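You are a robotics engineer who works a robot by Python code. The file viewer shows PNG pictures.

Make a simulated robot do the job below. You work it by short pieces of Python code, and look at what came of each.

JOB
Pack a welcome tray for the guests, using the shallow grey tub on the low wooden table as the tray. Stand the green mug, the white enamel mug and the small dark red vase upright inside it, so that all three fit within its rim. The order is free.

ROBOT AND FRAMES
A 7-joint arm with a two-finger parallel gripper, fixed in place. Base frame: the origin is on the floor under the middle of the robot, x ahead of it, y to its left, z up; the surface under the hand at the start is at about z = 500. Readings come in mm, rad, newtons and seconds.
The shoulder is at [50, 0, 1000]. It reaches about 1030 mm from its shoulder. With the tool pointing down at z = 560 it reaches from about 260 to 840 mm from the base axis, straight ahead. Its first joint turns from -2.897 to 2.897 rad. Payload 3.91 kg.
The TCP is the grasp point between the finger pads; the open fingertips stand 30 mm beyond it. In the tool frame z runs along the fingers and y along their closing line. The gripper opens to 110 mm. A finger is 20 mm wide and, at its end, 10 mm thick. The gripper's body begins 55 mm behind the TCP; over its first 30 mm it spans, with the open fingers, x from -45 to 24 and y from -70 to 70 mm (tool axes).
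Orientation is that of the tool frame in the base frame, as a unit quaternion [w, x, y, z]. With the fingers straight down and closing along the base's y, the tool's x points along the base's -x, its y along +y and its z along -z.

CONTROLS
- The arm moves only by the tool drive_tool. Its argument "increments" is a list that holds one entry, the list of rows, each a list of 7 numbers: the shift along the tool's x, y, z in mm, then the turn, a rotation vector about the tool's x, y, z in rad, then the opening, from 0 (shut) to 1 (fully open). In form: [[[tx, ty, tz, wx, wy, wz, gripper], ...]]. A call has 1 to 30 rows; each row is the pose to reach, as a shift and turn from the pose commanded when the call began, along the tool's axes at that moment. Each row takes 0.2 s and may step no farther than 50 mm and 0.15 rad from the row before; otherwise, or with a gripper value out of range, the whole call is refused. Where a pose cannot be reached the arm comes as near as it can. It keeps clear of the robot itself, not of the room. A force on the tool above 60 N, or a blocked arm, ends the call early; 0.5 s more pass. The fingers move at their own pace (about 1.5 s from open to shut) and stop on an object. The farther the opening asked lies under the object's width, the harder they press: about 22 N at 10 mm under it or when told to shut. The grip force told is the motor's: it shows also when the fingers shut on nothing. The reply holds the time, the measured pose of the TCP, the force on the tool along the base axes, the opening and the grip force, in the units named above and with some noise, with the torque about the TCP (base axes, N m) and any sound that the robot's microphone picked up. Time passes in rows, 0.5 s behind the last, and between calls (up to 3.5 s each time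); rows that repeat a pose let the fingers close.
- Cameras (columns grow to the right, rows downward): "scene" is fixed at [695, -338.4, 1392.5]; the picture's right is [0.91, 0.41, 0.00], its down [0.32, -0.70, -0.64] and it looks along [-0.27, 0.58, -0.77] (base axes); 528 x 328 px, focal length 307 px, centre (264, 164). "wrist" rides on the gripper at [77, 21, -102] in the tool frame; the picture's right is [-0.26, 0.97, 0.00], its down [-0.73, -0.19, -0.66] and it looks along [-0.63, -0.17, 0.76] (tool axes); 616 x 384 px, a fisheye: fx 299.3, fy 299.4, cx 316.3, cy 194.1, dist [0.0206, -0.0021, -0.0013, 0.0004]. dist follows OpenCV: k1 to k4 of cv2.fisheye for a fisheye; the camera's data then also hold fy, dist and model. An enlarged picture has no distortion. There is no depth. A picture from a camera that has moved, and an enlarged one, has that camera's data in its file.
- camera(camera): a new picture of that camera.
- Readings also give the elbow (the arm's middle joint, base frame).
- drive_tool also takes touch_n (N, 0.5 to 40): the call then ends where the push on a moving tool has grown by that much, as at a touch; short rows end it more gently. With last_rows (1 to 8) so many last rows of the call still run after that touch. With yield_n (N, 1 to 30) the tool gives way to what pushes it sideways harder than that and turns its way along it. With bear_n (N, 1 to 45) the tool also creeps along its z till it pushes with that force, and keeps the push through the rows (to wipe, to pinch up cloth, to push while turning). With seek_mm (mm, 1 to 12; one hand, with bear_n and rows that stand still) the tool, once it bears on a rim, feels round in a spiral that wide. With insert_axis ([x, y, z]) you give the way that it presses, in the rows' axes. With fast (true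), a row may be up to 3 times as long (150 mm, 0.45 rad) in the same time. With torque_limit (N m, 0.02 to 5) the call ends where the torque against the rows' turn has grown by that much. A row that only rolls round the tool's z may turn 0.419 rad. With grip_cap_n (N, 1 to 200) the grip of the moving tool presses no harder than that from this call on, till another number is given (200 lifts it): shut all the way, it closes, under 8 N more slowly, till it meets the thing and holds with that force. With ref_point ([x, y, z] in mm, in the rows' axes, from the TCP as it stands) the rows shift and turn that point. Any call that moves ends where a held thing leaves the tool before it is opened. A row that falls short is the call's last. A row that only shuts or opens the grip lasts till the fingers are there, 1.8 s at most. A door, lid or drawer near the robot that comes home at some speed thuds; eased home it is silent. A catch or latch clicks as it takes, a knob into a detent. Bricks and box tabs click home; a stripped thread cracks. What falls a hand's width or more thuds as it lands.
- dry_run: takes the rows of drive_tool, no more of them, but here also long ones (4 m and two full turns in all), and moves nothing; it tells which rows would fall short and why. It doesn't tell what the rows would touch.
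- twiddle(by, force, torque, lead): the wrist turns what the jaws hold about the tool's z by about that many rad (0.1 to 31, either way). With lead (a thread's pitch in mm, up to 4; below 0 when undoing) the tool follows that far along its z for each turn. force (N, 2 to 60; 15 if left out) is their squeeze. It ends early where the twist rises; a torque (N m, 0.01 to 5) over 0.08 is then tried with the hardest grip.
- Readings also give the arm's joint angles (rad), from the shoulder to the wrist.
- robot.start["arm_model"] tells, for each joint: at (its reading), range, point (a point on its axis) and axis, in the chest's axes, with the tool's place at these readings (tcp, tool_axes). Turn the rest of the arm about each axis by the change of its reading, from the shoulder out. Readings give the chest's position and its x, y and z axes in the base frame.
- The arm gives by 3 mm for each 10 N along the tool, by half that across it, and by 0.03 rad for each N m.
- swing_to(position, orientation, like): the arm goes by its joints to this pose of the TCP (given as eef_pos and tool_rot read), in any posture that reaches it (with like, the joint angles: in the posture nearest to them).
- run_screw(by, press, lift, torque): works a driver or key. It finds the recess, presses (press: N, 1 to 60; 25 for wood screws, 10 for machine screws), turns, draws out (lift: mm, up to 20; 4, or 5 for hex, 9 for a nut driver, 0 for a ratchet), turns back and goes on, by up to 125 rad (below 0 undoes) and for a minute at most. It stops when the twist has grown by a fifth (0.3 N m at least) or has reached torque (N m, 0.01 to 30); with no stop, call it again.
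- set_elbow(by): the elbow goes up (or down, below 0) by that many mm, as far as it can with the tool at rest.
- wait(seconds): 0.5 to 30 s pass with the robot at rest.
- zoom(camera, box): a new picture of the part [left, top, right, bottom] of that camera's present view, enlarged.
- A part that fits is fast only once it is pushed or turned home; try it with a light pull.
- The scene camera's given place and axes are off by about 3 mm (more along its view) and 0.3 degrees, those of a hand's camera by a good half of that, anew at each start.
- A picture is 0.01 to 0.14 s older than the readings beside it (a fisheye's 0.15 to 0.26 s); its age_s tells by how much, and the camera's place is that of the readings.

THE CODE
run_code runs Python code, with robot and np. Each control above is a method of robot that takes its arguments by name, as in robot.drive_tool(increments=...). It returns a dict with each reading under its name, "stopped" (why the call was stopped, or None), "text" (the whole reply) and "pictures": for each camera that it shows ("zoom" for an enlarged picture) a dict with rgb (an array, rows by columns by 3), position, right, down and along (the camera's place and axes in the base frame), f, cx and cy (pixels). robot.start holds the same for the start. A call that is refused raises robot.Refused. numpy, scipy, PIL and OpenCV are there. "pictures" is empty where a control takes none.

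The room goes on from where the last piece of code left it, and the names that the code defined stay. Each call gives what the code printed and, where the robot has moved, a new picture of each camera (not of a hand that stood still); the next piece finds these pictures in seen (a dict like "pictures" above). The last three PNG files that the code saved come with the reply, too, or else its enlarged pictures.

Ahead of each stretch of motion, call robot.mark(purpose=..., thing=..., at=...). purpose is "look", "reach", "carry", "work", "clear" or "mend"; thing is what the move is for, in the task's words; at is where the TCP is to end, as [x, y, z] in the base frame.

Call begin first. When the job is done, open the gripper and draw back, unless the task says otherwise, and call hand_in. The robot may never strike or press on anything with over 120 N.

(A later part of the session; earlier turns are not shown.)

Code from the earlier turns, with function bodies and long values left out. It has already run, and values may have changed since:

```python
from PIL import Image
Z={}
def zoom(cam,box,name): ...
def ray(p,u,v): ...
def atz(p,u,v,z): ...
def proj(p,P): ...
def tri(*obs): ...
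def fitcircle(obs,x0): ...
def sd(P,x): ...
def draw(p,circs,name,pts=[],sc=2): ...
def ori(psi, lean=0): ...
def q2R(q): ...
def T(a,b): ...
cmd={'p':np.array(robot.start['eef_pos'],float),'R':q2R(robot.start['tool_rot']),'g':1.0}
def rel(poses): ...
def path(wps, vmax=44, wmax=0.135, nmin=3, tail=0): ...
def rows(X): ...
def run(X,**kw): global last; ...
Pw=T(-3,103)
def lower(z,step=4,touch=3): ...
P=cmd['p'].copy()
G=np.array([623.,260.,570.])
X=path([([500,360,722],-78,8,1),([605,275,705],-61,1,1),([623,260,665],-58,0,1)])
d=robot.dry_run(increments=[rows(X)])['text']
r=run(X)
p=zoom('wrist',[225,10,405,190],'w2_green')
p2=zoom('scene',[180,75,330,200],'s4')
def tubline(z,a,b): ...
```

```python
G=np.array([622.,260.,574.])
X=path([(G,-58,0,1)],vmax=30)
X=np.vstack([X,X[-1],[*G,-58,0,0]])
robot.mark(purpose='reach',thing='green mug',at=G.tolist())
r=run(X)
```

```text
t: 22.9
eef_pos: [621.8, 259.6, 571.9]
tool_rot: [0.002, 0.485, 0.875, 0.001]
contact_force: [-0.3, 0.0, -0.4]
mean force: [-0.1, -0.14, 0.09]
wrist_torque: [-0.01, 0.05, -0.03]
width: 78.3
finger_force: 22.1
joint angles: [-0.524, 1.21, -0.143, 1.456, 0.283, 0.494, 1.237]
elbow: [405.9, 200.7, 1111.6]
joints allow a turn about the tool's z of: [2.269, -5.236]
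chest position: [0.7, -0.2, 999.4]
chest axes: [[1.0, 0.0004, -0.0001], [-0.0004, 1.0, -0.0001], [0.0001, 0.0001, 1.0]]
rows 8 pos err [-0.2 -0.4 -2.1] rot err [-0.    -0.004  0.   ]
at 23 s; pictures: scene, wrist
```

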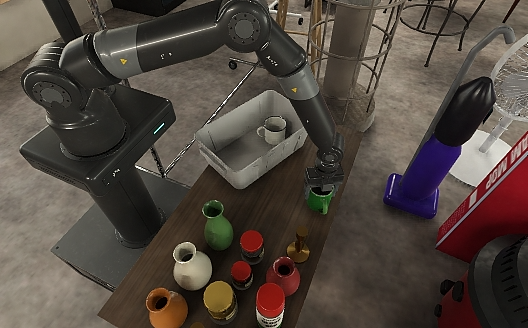

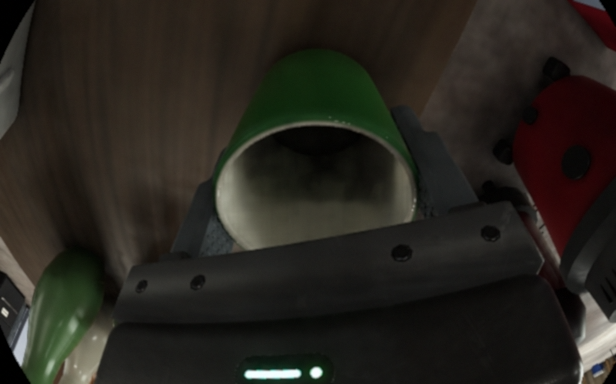

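```python
Pg=T(20,-4)
X=path([(G+[-5,2,70],-58,0,0),(G+[-55,22,155],-63,0,0),([470,322,755],-73,0,0),([Pg[0]+24,Pg[1]-10,738],-80,0,0),([*Pg,675],-80,0,0),([*Pg,598],-80,0,0)],vmax=36,tail=2)
d=robot.dry_run(increments=[rows(X)])['text'];print(d)
assert 'every row' in d
robot.mark(purpose='carry',thing='green mug',at=[*map(float,Pg),578.])
r=run(X)
```

```text
every row is in reach
t: 27.0
eef_pos: [344.7, 372.6, 598.8]
tool_rot: [-0.001, 0.642, 0.767, 0.0]
contact_force: [0.0, -1.7, -2.4]
mean force: [0.1, -0.47, -2.98]
wrist_torque: [0.03, 0.03, -0.02]
width: 78.3
finger_force: 22.3
joint angles: [-0.997, 1.007, -0.108, 1.984, 0.548, 0.178, 1.794]
elbow: [260.1, 313.3, 1191.8]
joints allow a turn about the tool's z of: [1.745, -6.283]
chest position: [0.7, -0.2, 999.4]
chest axes: [[1.0, 0.0004, -0.0001], [-0.0004, 1.0, -0.0001], [0.0001, 0.0001, 1.0]]
rows 20 pos err [-0.6 -2.   0.8] rot err [0.001 0.002 0.002]
at 27 s; pictures: scene, wrist
```

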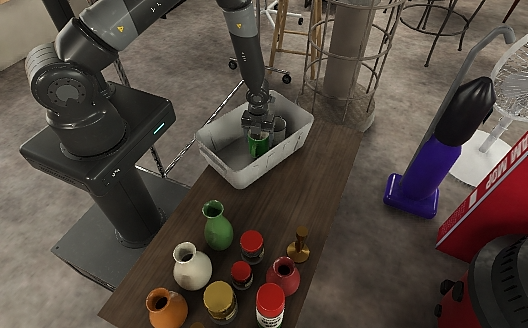

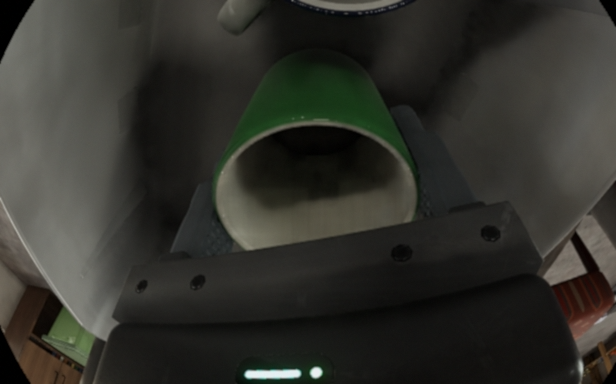

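```python
robot.mark(purpose='carry',thing='green mug',at=[*map(float,Pg),578.])
r=lower(568,touch=4)
p=zoom('scene',[200,75,330,175],'s5')
Image.fromarray(Z['w2_candle']['rgb']).save('d1.png')
```

```text
t: 29.0
eef_pos: [346.1, 373.1, 577.8]
tool_rot: [-0.001, 0.642, 0.767, 0.0]
contact_force: [-0.4, 0.1, -2.6]
wrist_torque: [0.0, -0.02, -0.02]
width: 78.3
finger_force: 21.7
joint angles: [-0.983, 1.054, -0.093, 1.96, 0.553, 0.154, 1.784]
elbow: [268.1, 319.3, 1170.5]
joints allow a turn about the tool's z of: [1.745, -6.283]
chest position: [0.7, -0.2, 999.4]
chest axes: [[1.0, 0.0004, -0.0001], [-0.0004, 1.0, -0.0001], [0.0001, 0.0001, 1.0]]
stopped in row 7: the force on the tool changed by as much as was asked; the commanded pose now lies on the row's line, as far along as the tool got
rows 8 pos err [ 0.8 -1.5  9.8] rot err [0.001 0.002 0.002]
s5 (328, 528, 3) {'position': array([ 695. , -338.4, 1392.5]), 'right': array([0.9102, 0.4142, 0.    ]), 'down': array([ 0.318 , -0.6989, -0.6407]), 'along': array([-0.2654,  0.5831, -0.7678]), 'f': 1006.0, 'cx': 260.7, 'cy': 291.9, 'age_s': 0.086}
at 29 s; pictures: scene, wrist, s5.png, d1.png
```

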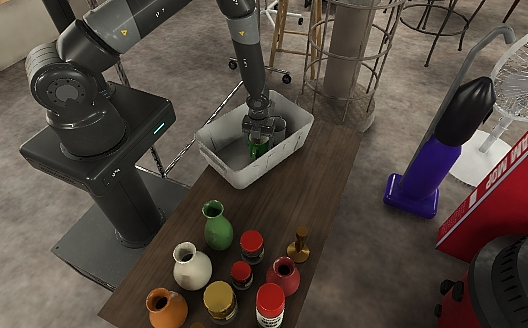

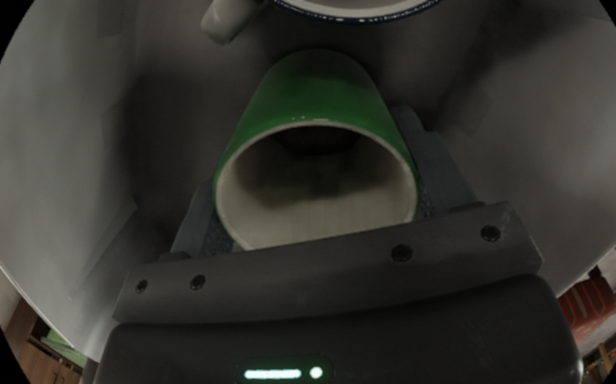

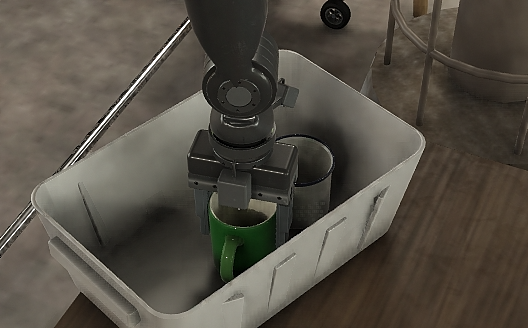

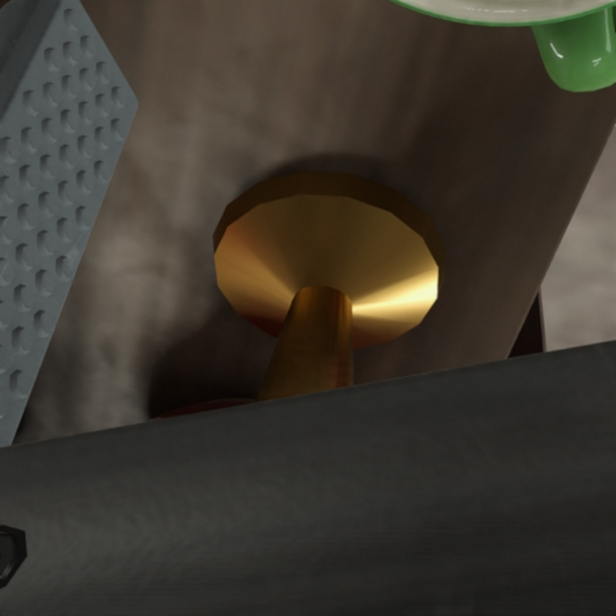

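```python
P=cmd['p'].copy()
V=np.array([617.,-43.,612.])
X=np.vstack([[*P,-80,0,.92],path([(P+[0,0,65],-80,0,.92),(P+[12,-15,125],-81,0,.92)])]);X[:,5]=.92
d=robot.dry_run(increments=[rows(X)])['text'];print(d);assert 'every row' in d
robot.mark(purpose='clear',thing='green mug',at=X[-1,:3].tolist())
r=run(X)
X=path([([460,190,755],-85,0,.87),([590,-15,742],-89,0,.8),([617,-43,695],-90,0,.8)])
d=robot.dry_run(increments=[rows(X)])['text'];print(d);assert 'every row' in d and not r['stopped']
robot.mark(purpose='reach',thing='small dark red vase',at=V.tolist())
r=run(X)
```

```text
every row is in reach
t: 32.0
eef_pos: [357.1, 359.6, 703.0]
tool_rot: [-0.003, 0.649, 0.761, -0.001]
contact_force: [0.1, -0.8, 0.0]
wrist_torque: [-0.03, 0.01, -0.01]
width: 101.0
finger_force: 0.0
joint angles: [-1.063, 0.771, -0.234, 2.086, 0.524, 0.34, 1.81]
elbow: [215.6, 276.0, 1273.5]
joints allow a turn about the tool's z of: [1.745, -6.283]
chest position: [0.6, -0.2, 999.4]
chest axes: [[1.0, 0.0004, 0.0], [-0.0004, 1.0, -0.0001], [0.0, 0.0001, 1.0]]
rows 7 pos err [-1.   1.5  0.2] rot err [0.002 0.006 0.001]
every row is in reach
t: 35.2
eef_pos: [617.9, -41.4, 695.1]
tool_rot: [-0.002, 0.706, 0.709, -0.001]
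contact_force: [-0.1, -0.2, -0.7]
wrist_torque: [-0.01, -0.02, 0.0]
width: 87.9
finger_force: 0.0
joint angles: [-0.119, 0.902, -0.251, 1.775, 0.407, 0.52, 1.169]
elbow: [402.8, 35.2, 1229.7]
joints allow a turn about the tool's z of: [2.269, -5.411]
chest position: [0.7, -0.3, 999.4]
chest axes: [[1.0, 0.0004, -0.0001], [-0.0004, 1.0, 0.0], [0.0001, 0.0, 1.0]]
rows 14 pos err [0.9 1.6 0.1] rot err [0.001 0.004 0.004]
at 35 s; pictures: scene, wrist
```

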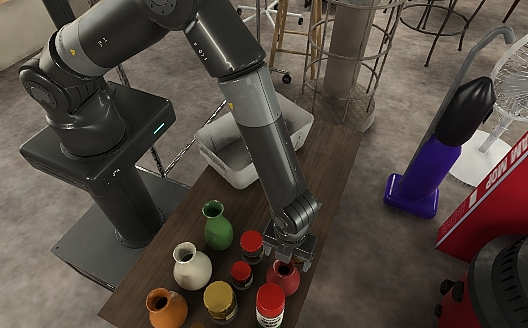

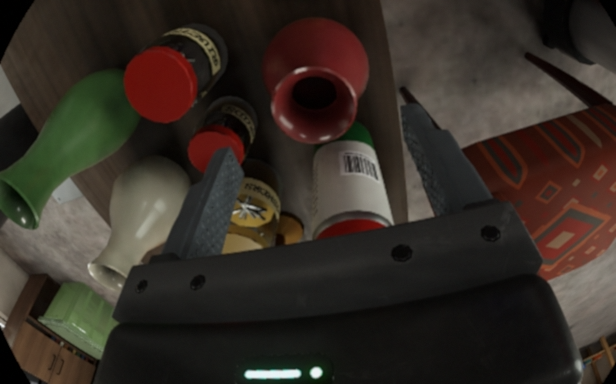

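```python
p=zoom('wrist',[235,5,395,165],'w2_red')
p2=zoom('scene',[230,205,350,328],'s6')
draw(p,[(617,-43,618,28),(617,-43,537,47)],'d1',sc=1)
draw(seen['wrist'],[(619,-144,695,33),(619,-144,660,33),(619,-144,496,33)],'d2',sc=2)
```

```text
w2_red (616, 616, 3) {'position': array([639. ,  37.3, 797.5]), 'right': array([ 0.9674, -0.2533, -0.0074]), 'down': array([-0.1867, -0.7323,  0.6549]), 'along': array([-0.1713, -0.6322, -0.7557]), 'f': 951.5, 'cx': 313.0, 'cy': 708.5, 'age_s': 0.187}
s6 (328, 528, 3) {'position': array([ 695. , -338.4, 1392.5]), 'right': array([0.9102, 0.4142, 0.    ]), 'down': array([ 0.318 , -0.6989, -0.6407]), 'along': array([-0.2654,  0.5831, -0.7678]), 'f': 817.9, 'cx': 194.7, 'cy': -109.3, 'age_s': 0.085}
at 35 s; pictures: s6.png, d1.png, d2.png
```

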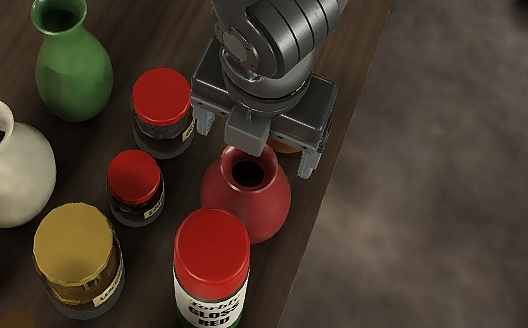

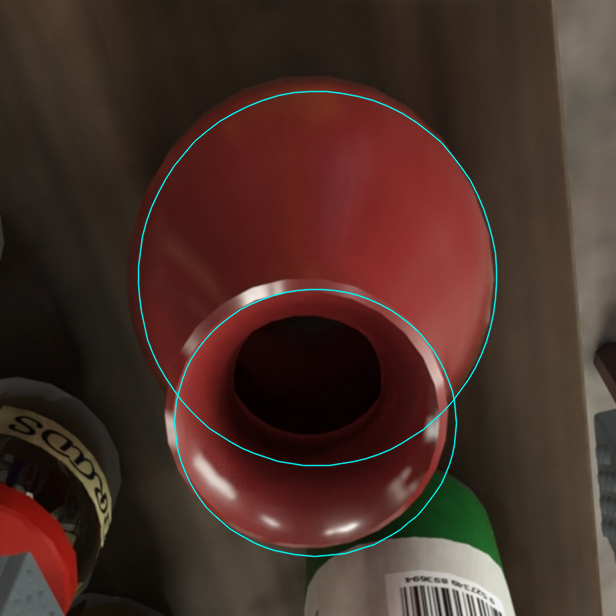

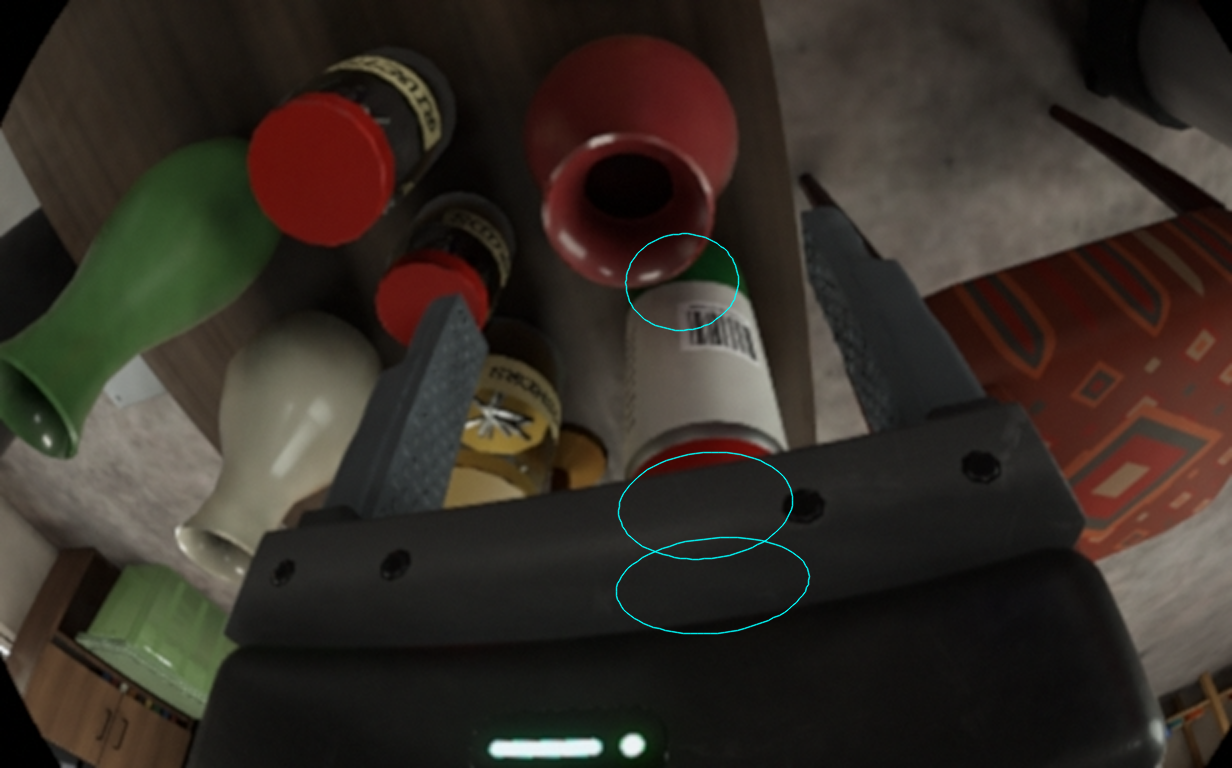

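```python
wl=[(164,415),(185,343),(240,292),(305,279),(375,295),(428,345),(447,410),(425,490),(375,533),(305,549),(235,531),(183,482)]
w0=[(174,315),(190,298),(220,295),(270,310),(300,335),(308,358),(275,375),(230,367),(190,345)]
s0=[(202,110),(220,68),(265,50),(310,67),(332,112),(315,157),(268,177),(222,158)]
c1,e=fitcircle([(Z['w2_red'],wl),(Z['w_red'],w0)],[617,-43,618,28]);print(c1,e)
print(fitcircle([(Z['w2_red'],wl),(Z['s_red'],s0)],[617,-43,618,28]))
def prof(p,u,v,c):
    o,d=ray(p,u,v);t=((c[:2]-o[:2])@d[:2])/(d[:2]@d[:2]);P=o+t*d
    return round(P[2]),round(np.linalg.norm(P[:2]-c[:2]),1)
print('left',[prof(Z['w_red'],u,v,c1) for u,v in [(210,292),(224,277),(228,262),(223,235),(220,200),(228,170),(250,146)]])
print('right',[prof(Z['w_red'],u,v,c1) for u,v in [(309,335),(313,319),(330,306),(370,292),(410,268),(435,235),(440,205)]])
```

```text
[614.7 -41.7 618.4  28.1] 1.22
(array([616.4, -41.2, 617.5,  28.1]), np.float64(0.73))
left [(605, np.float64(23.0)), (596, np.float64(22.2)), (588, np.float64(24.7)), (576, np.float64(33.2)), (561, np.float64(43.4)), (545, np.float64(48.8)), (527, np.float64(48.2))]
right [(605, np.float64(20.9)), (597, np.float64(18.5)), (587, np.float64(21.4)), (572, np.float64(32.7)), (550, np.float64(42.1)), (526, np.float64(43.8)), (507, np.float64(38.1))]
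at 35 s; pictures: none, as the robot has not moved
```

```python
V=np.array([615.5,-42.,612.5])
X=path([(V,-90,0,.8)],vmax=24)
X=np.vstack([X,X[-1],[*V,-90,0,0]])
robot.mark(purpose='reach',thing='small dark red vase',at=V.tolist())
r=run(X)
p=zoom('scene',[230,205,350,328],'s7')
```

```text
t: 38.2
eef_pos: [615.2, -41.2, 613.0]
tool_rot: [-0.002, 0.706, 0.709, 0.0]
contact_force: [-0.4, 0.3, 0.3]
mean force: [-0.23, -0.1, 0.27]
wrist_torque: [-0.01, -0.07, 0.01]
width: 55.1
finger_force: 21.8
joint angles: [-0.079, 1.061, -0.195, 1.717, 0.443, 0.41, 1.138]
elbow: [435.0, 22.2, 1172.7]
joints allow a turn about the tool's z of: [2.443, -5.411]
chest position: [0.7, -0.3, 999.4]
chest axes: [[1.0, 0.0004, -0.0001], [-0.0004, 1.0, 0.0], [0.0001, 0.0, 1.0]]
rows 8 pos err [-0.3  0.8  0.5] rot err [0.003 0.003 0.004]
s7 (328, 528, 3) {'position': array([ 695. , -338.4, 1392.5]), 'right': array([0.9102, 0.4142, 0.    ]), 'down': array([ 0.318 , -0.6989, -0.6407]), 'along': array([-0.2654,  0.5831, -0.7678]), 'f': 817.9, 'cx': 194.7, 'cy': -109.3, 'age_s': 0.096}
at 38 s; pictures: scene, wrist, s7.png
```

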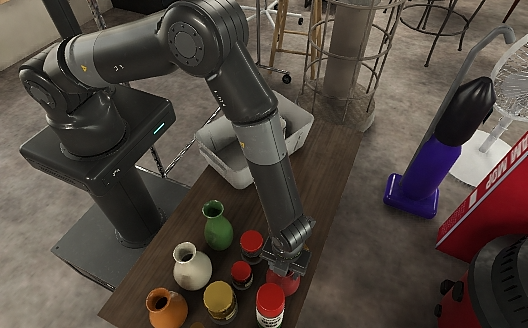

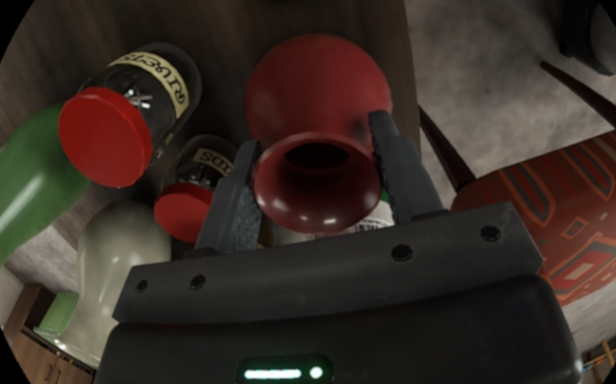

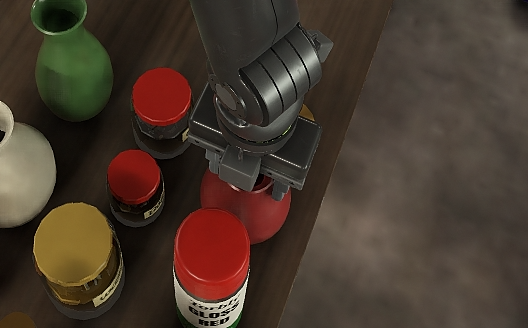

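```python
Pv=T(-19,-107)
X=path([(V+[0,1,75],-90,0,0),(V+[-10,3,150],-90,0,0),([560,12,812],-89,0,0),([440,140,818],-86,0,0),([Pv[0]+22,Pv[1]-18,785],-82,0,0),([*Pv,725],-82,0,0),([*Pv,642],-82,0,0)],vmax=33,tail=2)
print(X.round(0))
d=robot.dry_run(increments=[rows(X)])['text'];print(d)
assert 'every row' in d
robot.mark(purpose='carry',thing='small dark red vase',at=[*map(float,Pv),619.])
r=run(X)
```

```text
[[616. -42. 622. -90.   0.   0.]
 [616. -42. 645. -90.   0.   0.]
 [616. -41. 677. -90.   0.   0.]
 [614. -41. 710. -90.   0.   0.]
 [610. -40. 742. -90.   0.   0.]
 [602. -36. 772. -90.   0.   0.]
 [586. -19. 795. -90.   0.   0.]
 [568.   3. 809. -89.   0.   0.]
 [547.  27. 813. -89.   0.   0.]
 [525.  51. 815. -88.   0.   0.]
 [503.  74. 817. -88.   0.   0.]
 [481.  98. 817. -87.   0.   0.]
 [458. 121. 818. -86.   0.   0.]
 [436. 144. 818. -86.   0.   0.]
 [412. 167. 817. -85.   0.   0.]
 [389. 189. 814. -84.   0.   0.]
 [365. 211. 811. -84.   0.   0.]
 [342. 232. 806. -83.   0.   0.]
 [318. 254. 798. -82.   0.   0.]
 [295. 274. 788. -82.   0.   0.]
 [279. 287. 764. -82.   0.   0.]
 [270. 294. 734. -82.   0.   0.]
 [269. 295. 702. -82.   0.   0.]
 [269. 295. 669. -82.   0.   0.]
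 [269. 295. 649. -82.   0.   0.]
 [269. 295. 642. -82.   0.   0.]
 [269. 295. 642. -82.   0.   0.]
 [269. 295. 642. -82.   0.   0.]]
every row is in reach
t: 44.1
eef_pos: [269.4, 294.3, 641.7]
tool_rot: [0.0, 0.657, 0.754, 0.001]
contact_force: [-0.2, 0.1, -3.9]
mean force: [-0.17, 0.07, -3.57]
wrist_torque: [0.0, 0.04, -0.01]
width: 55.1
finger_force: 21.7
joint angles: [-0.904, 0.846, 0.028, 2.33, 0.515, -0.044, 1.843]
elbow: [259.7, 268.0, 1247.9]
joints allow a turn about the tool's z of: [2.094, -6.283]
chest position: [0.7, -0.2, 999.4]
chest axes: [[1.0, 0.0005, -0.0001], [-0.0005, 1.0, -0.0001], [0.0001, 0.0001, 1.0]]
rows 28 pos err [-0.1 -0.5 -0.3] rot err [ 0.002 -0.001 -0.002]
at 44 s; pictures: scene, wrist
```

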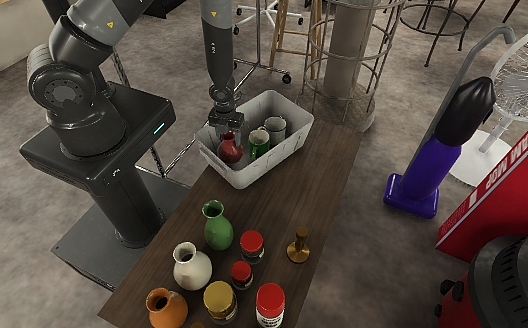

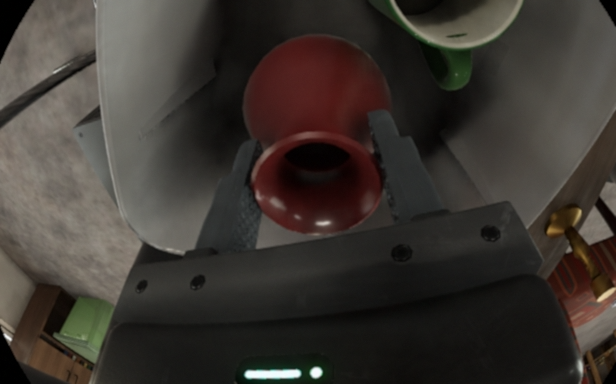

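```python
robot.mark(purpose='carry',thing='small dark red vase',at=[*map(float,Pv),619.])
r=lower(610,touch=4.5)
p=zoom('scene',[185,85,325,195],'s8')
```

```text
t: 46.2
eef_pos: [269.6, 295.6, 617.6]
tool_rot: [0.0, 0.657, 0.754, 0.001]
contact_force: [0.3, 0.8, -1.4]
wrist_torque: [0.0, 0.0, 0.02]
width: 55.1
finger_force: 21.0
joint angles: [-0.878, 0.916, 0.054, 2.299, 0.513, -0.087, 1.834]
elbow: [277.0, 276.6, 1226.0]
joints allow a turn about the tool's z of: [2.269, -6.283]
chest position: [0.6, -0.2, 999.4]
chest axes: [[1.0, 0.0005, -0.0001], [-0.0005, 1.0, -0.0001], [0.0001, 0.0001, 1.0]]
stopped in row 8: the force on the tool changed by as much as was asked; the commanded pose now lies on the row's line, as far along as the tool got
rows 8 pos err [0.1 0.8 7.6] rot err [ 0.002 -0.001 -0.002]
s8 (328, 528, 3) {'position': array([ 695. , -338.4, 1392.5]), 'right': array([0.9102, 0.4142, 0.    ]), 'down': array([ 0.318 , -0.6989, -0.6407]), 'along': array([-0.2654,  0.5831, -0.7678]), 'f': 914.6, 'cx': 290.8, 'cy': 235.6, 'age_s': 0.081}
at 46 s; pictures: scene, wrist, s8.png
```

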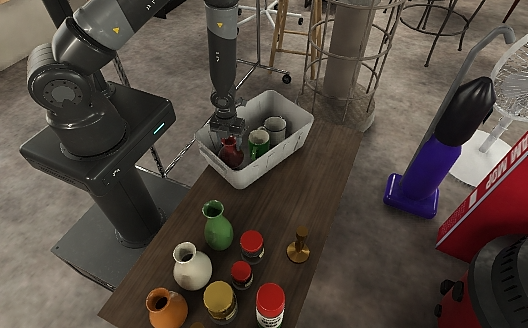

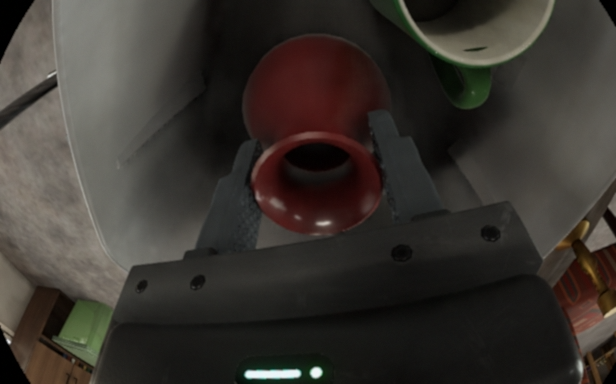

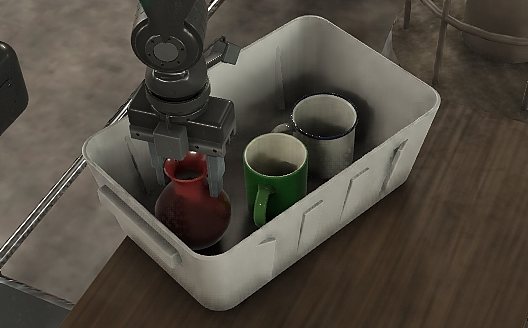

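```python
P=cmd['p'].copy();cmd['g']=.8
X=np.vstack([[*P,-82,0,.8],path([(P+[0,0,70],-82,0,.8),(P+[30,50,220],-82,0,1)])])
d=robot.dry_run(increments=[rows(X)])['text'];print(d);assert 'every row' in d
robot.mark(purpose='clear',thing='small dark red vase',at=X[-1,:3].tolist())
r=run(X)
zoom('scene',[180,75,330,200],'e_tub')
p=zoom('scene',[130,190,350,328],'e_all')
Image.fromarray(np.vstack([np.hstack([Z['s_all']['rgb'],p['rgb']]),np.hstack([Z['s_tub']['rgb'],Z['e_tub']['rgb']])])).save('cmp.png')
```

```text
every row is in reach
t: 49.1
eef_pos: [298.6, 345.7, 837.1]
tool_rot: [-0.001, 0.657, 0.754, 0.001]
contact_force: [-0.1, -0.5, -1.0]
wrist_torque: [0.02, -0.02, 0.02]
width: 108.4
finger_force: 0.0
joint angles: [-1.316, 0.422, -0.422, 2.244, 0.344, 0.531, 2.063]
elbow: [117.9, 192.9, 1368.0]
joints allow a turn about the tool's z of: [1.571, -6.283]
chest position: [0.6, -0.2, 999.4]
chest axes: [[1.0, 0.0005, 0.0], [-0.0005, 1.0, -0.0001], [0.0, 0.0001, 1.0]]
rows 9 pos err [-1.   0.1 -0.5] rot err [ 0.003  0.    -0.002]
e_tub (328, 528, 3) {'position': array([ 695. , -338.4, 1392.5]), 'right': array([0.9102, 0.4142, 0.    ]), 'down': array([ 0.318 , -0.6989, -0.6407]), 'along': array([-0.2654,  0.5831, -0.7678]), 'f': 804.8, 'cx': 287.6, 'cy': 233.5, 'age_s': 0.126}
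e_all (328, 528, 3) {'position': array([ 695. , -338.4, 1392.5]), 'right': array([0.9102, 0.4142, 0.    ]), 'down': array([ 0.318 , -0.6989, -0.6407]), 'along': array([-0.2654,  0.5831, -0.7678]), 'f': 729.0, 'cx': 321.0, 'cy': -61.8, 'age_s': 0.126}
at 49 s; pictures: scene, wrist, e_tub.png, e_all.png, cmp.png
```

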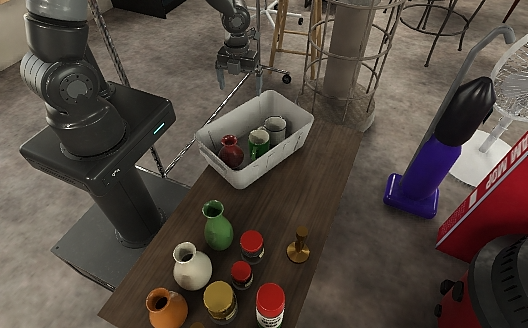

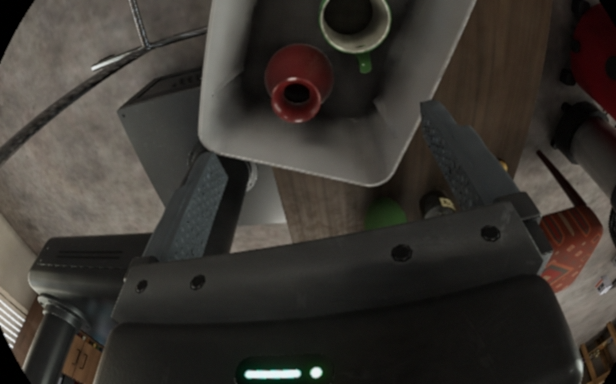

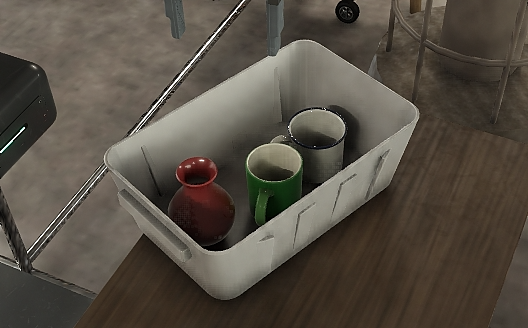

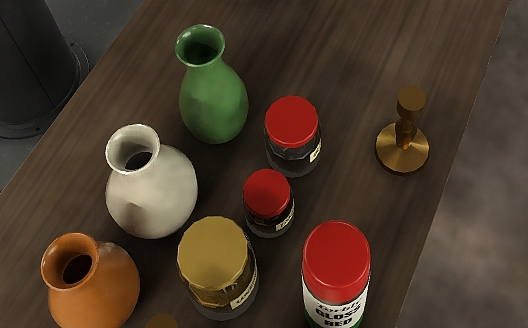

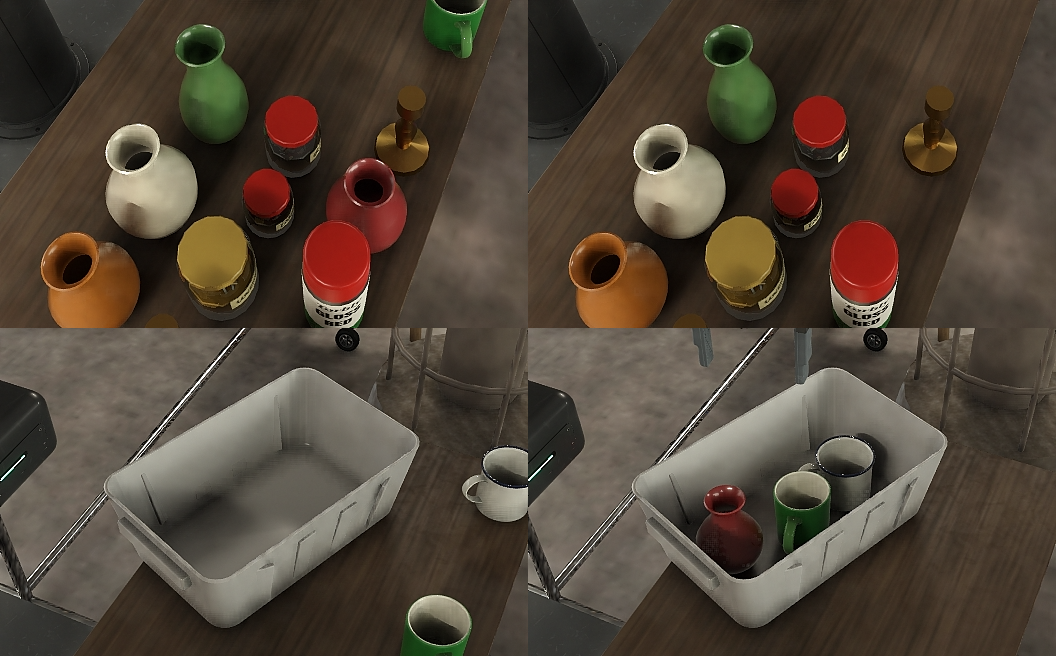

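Request:
hand_in()

```text
Handed in.
```

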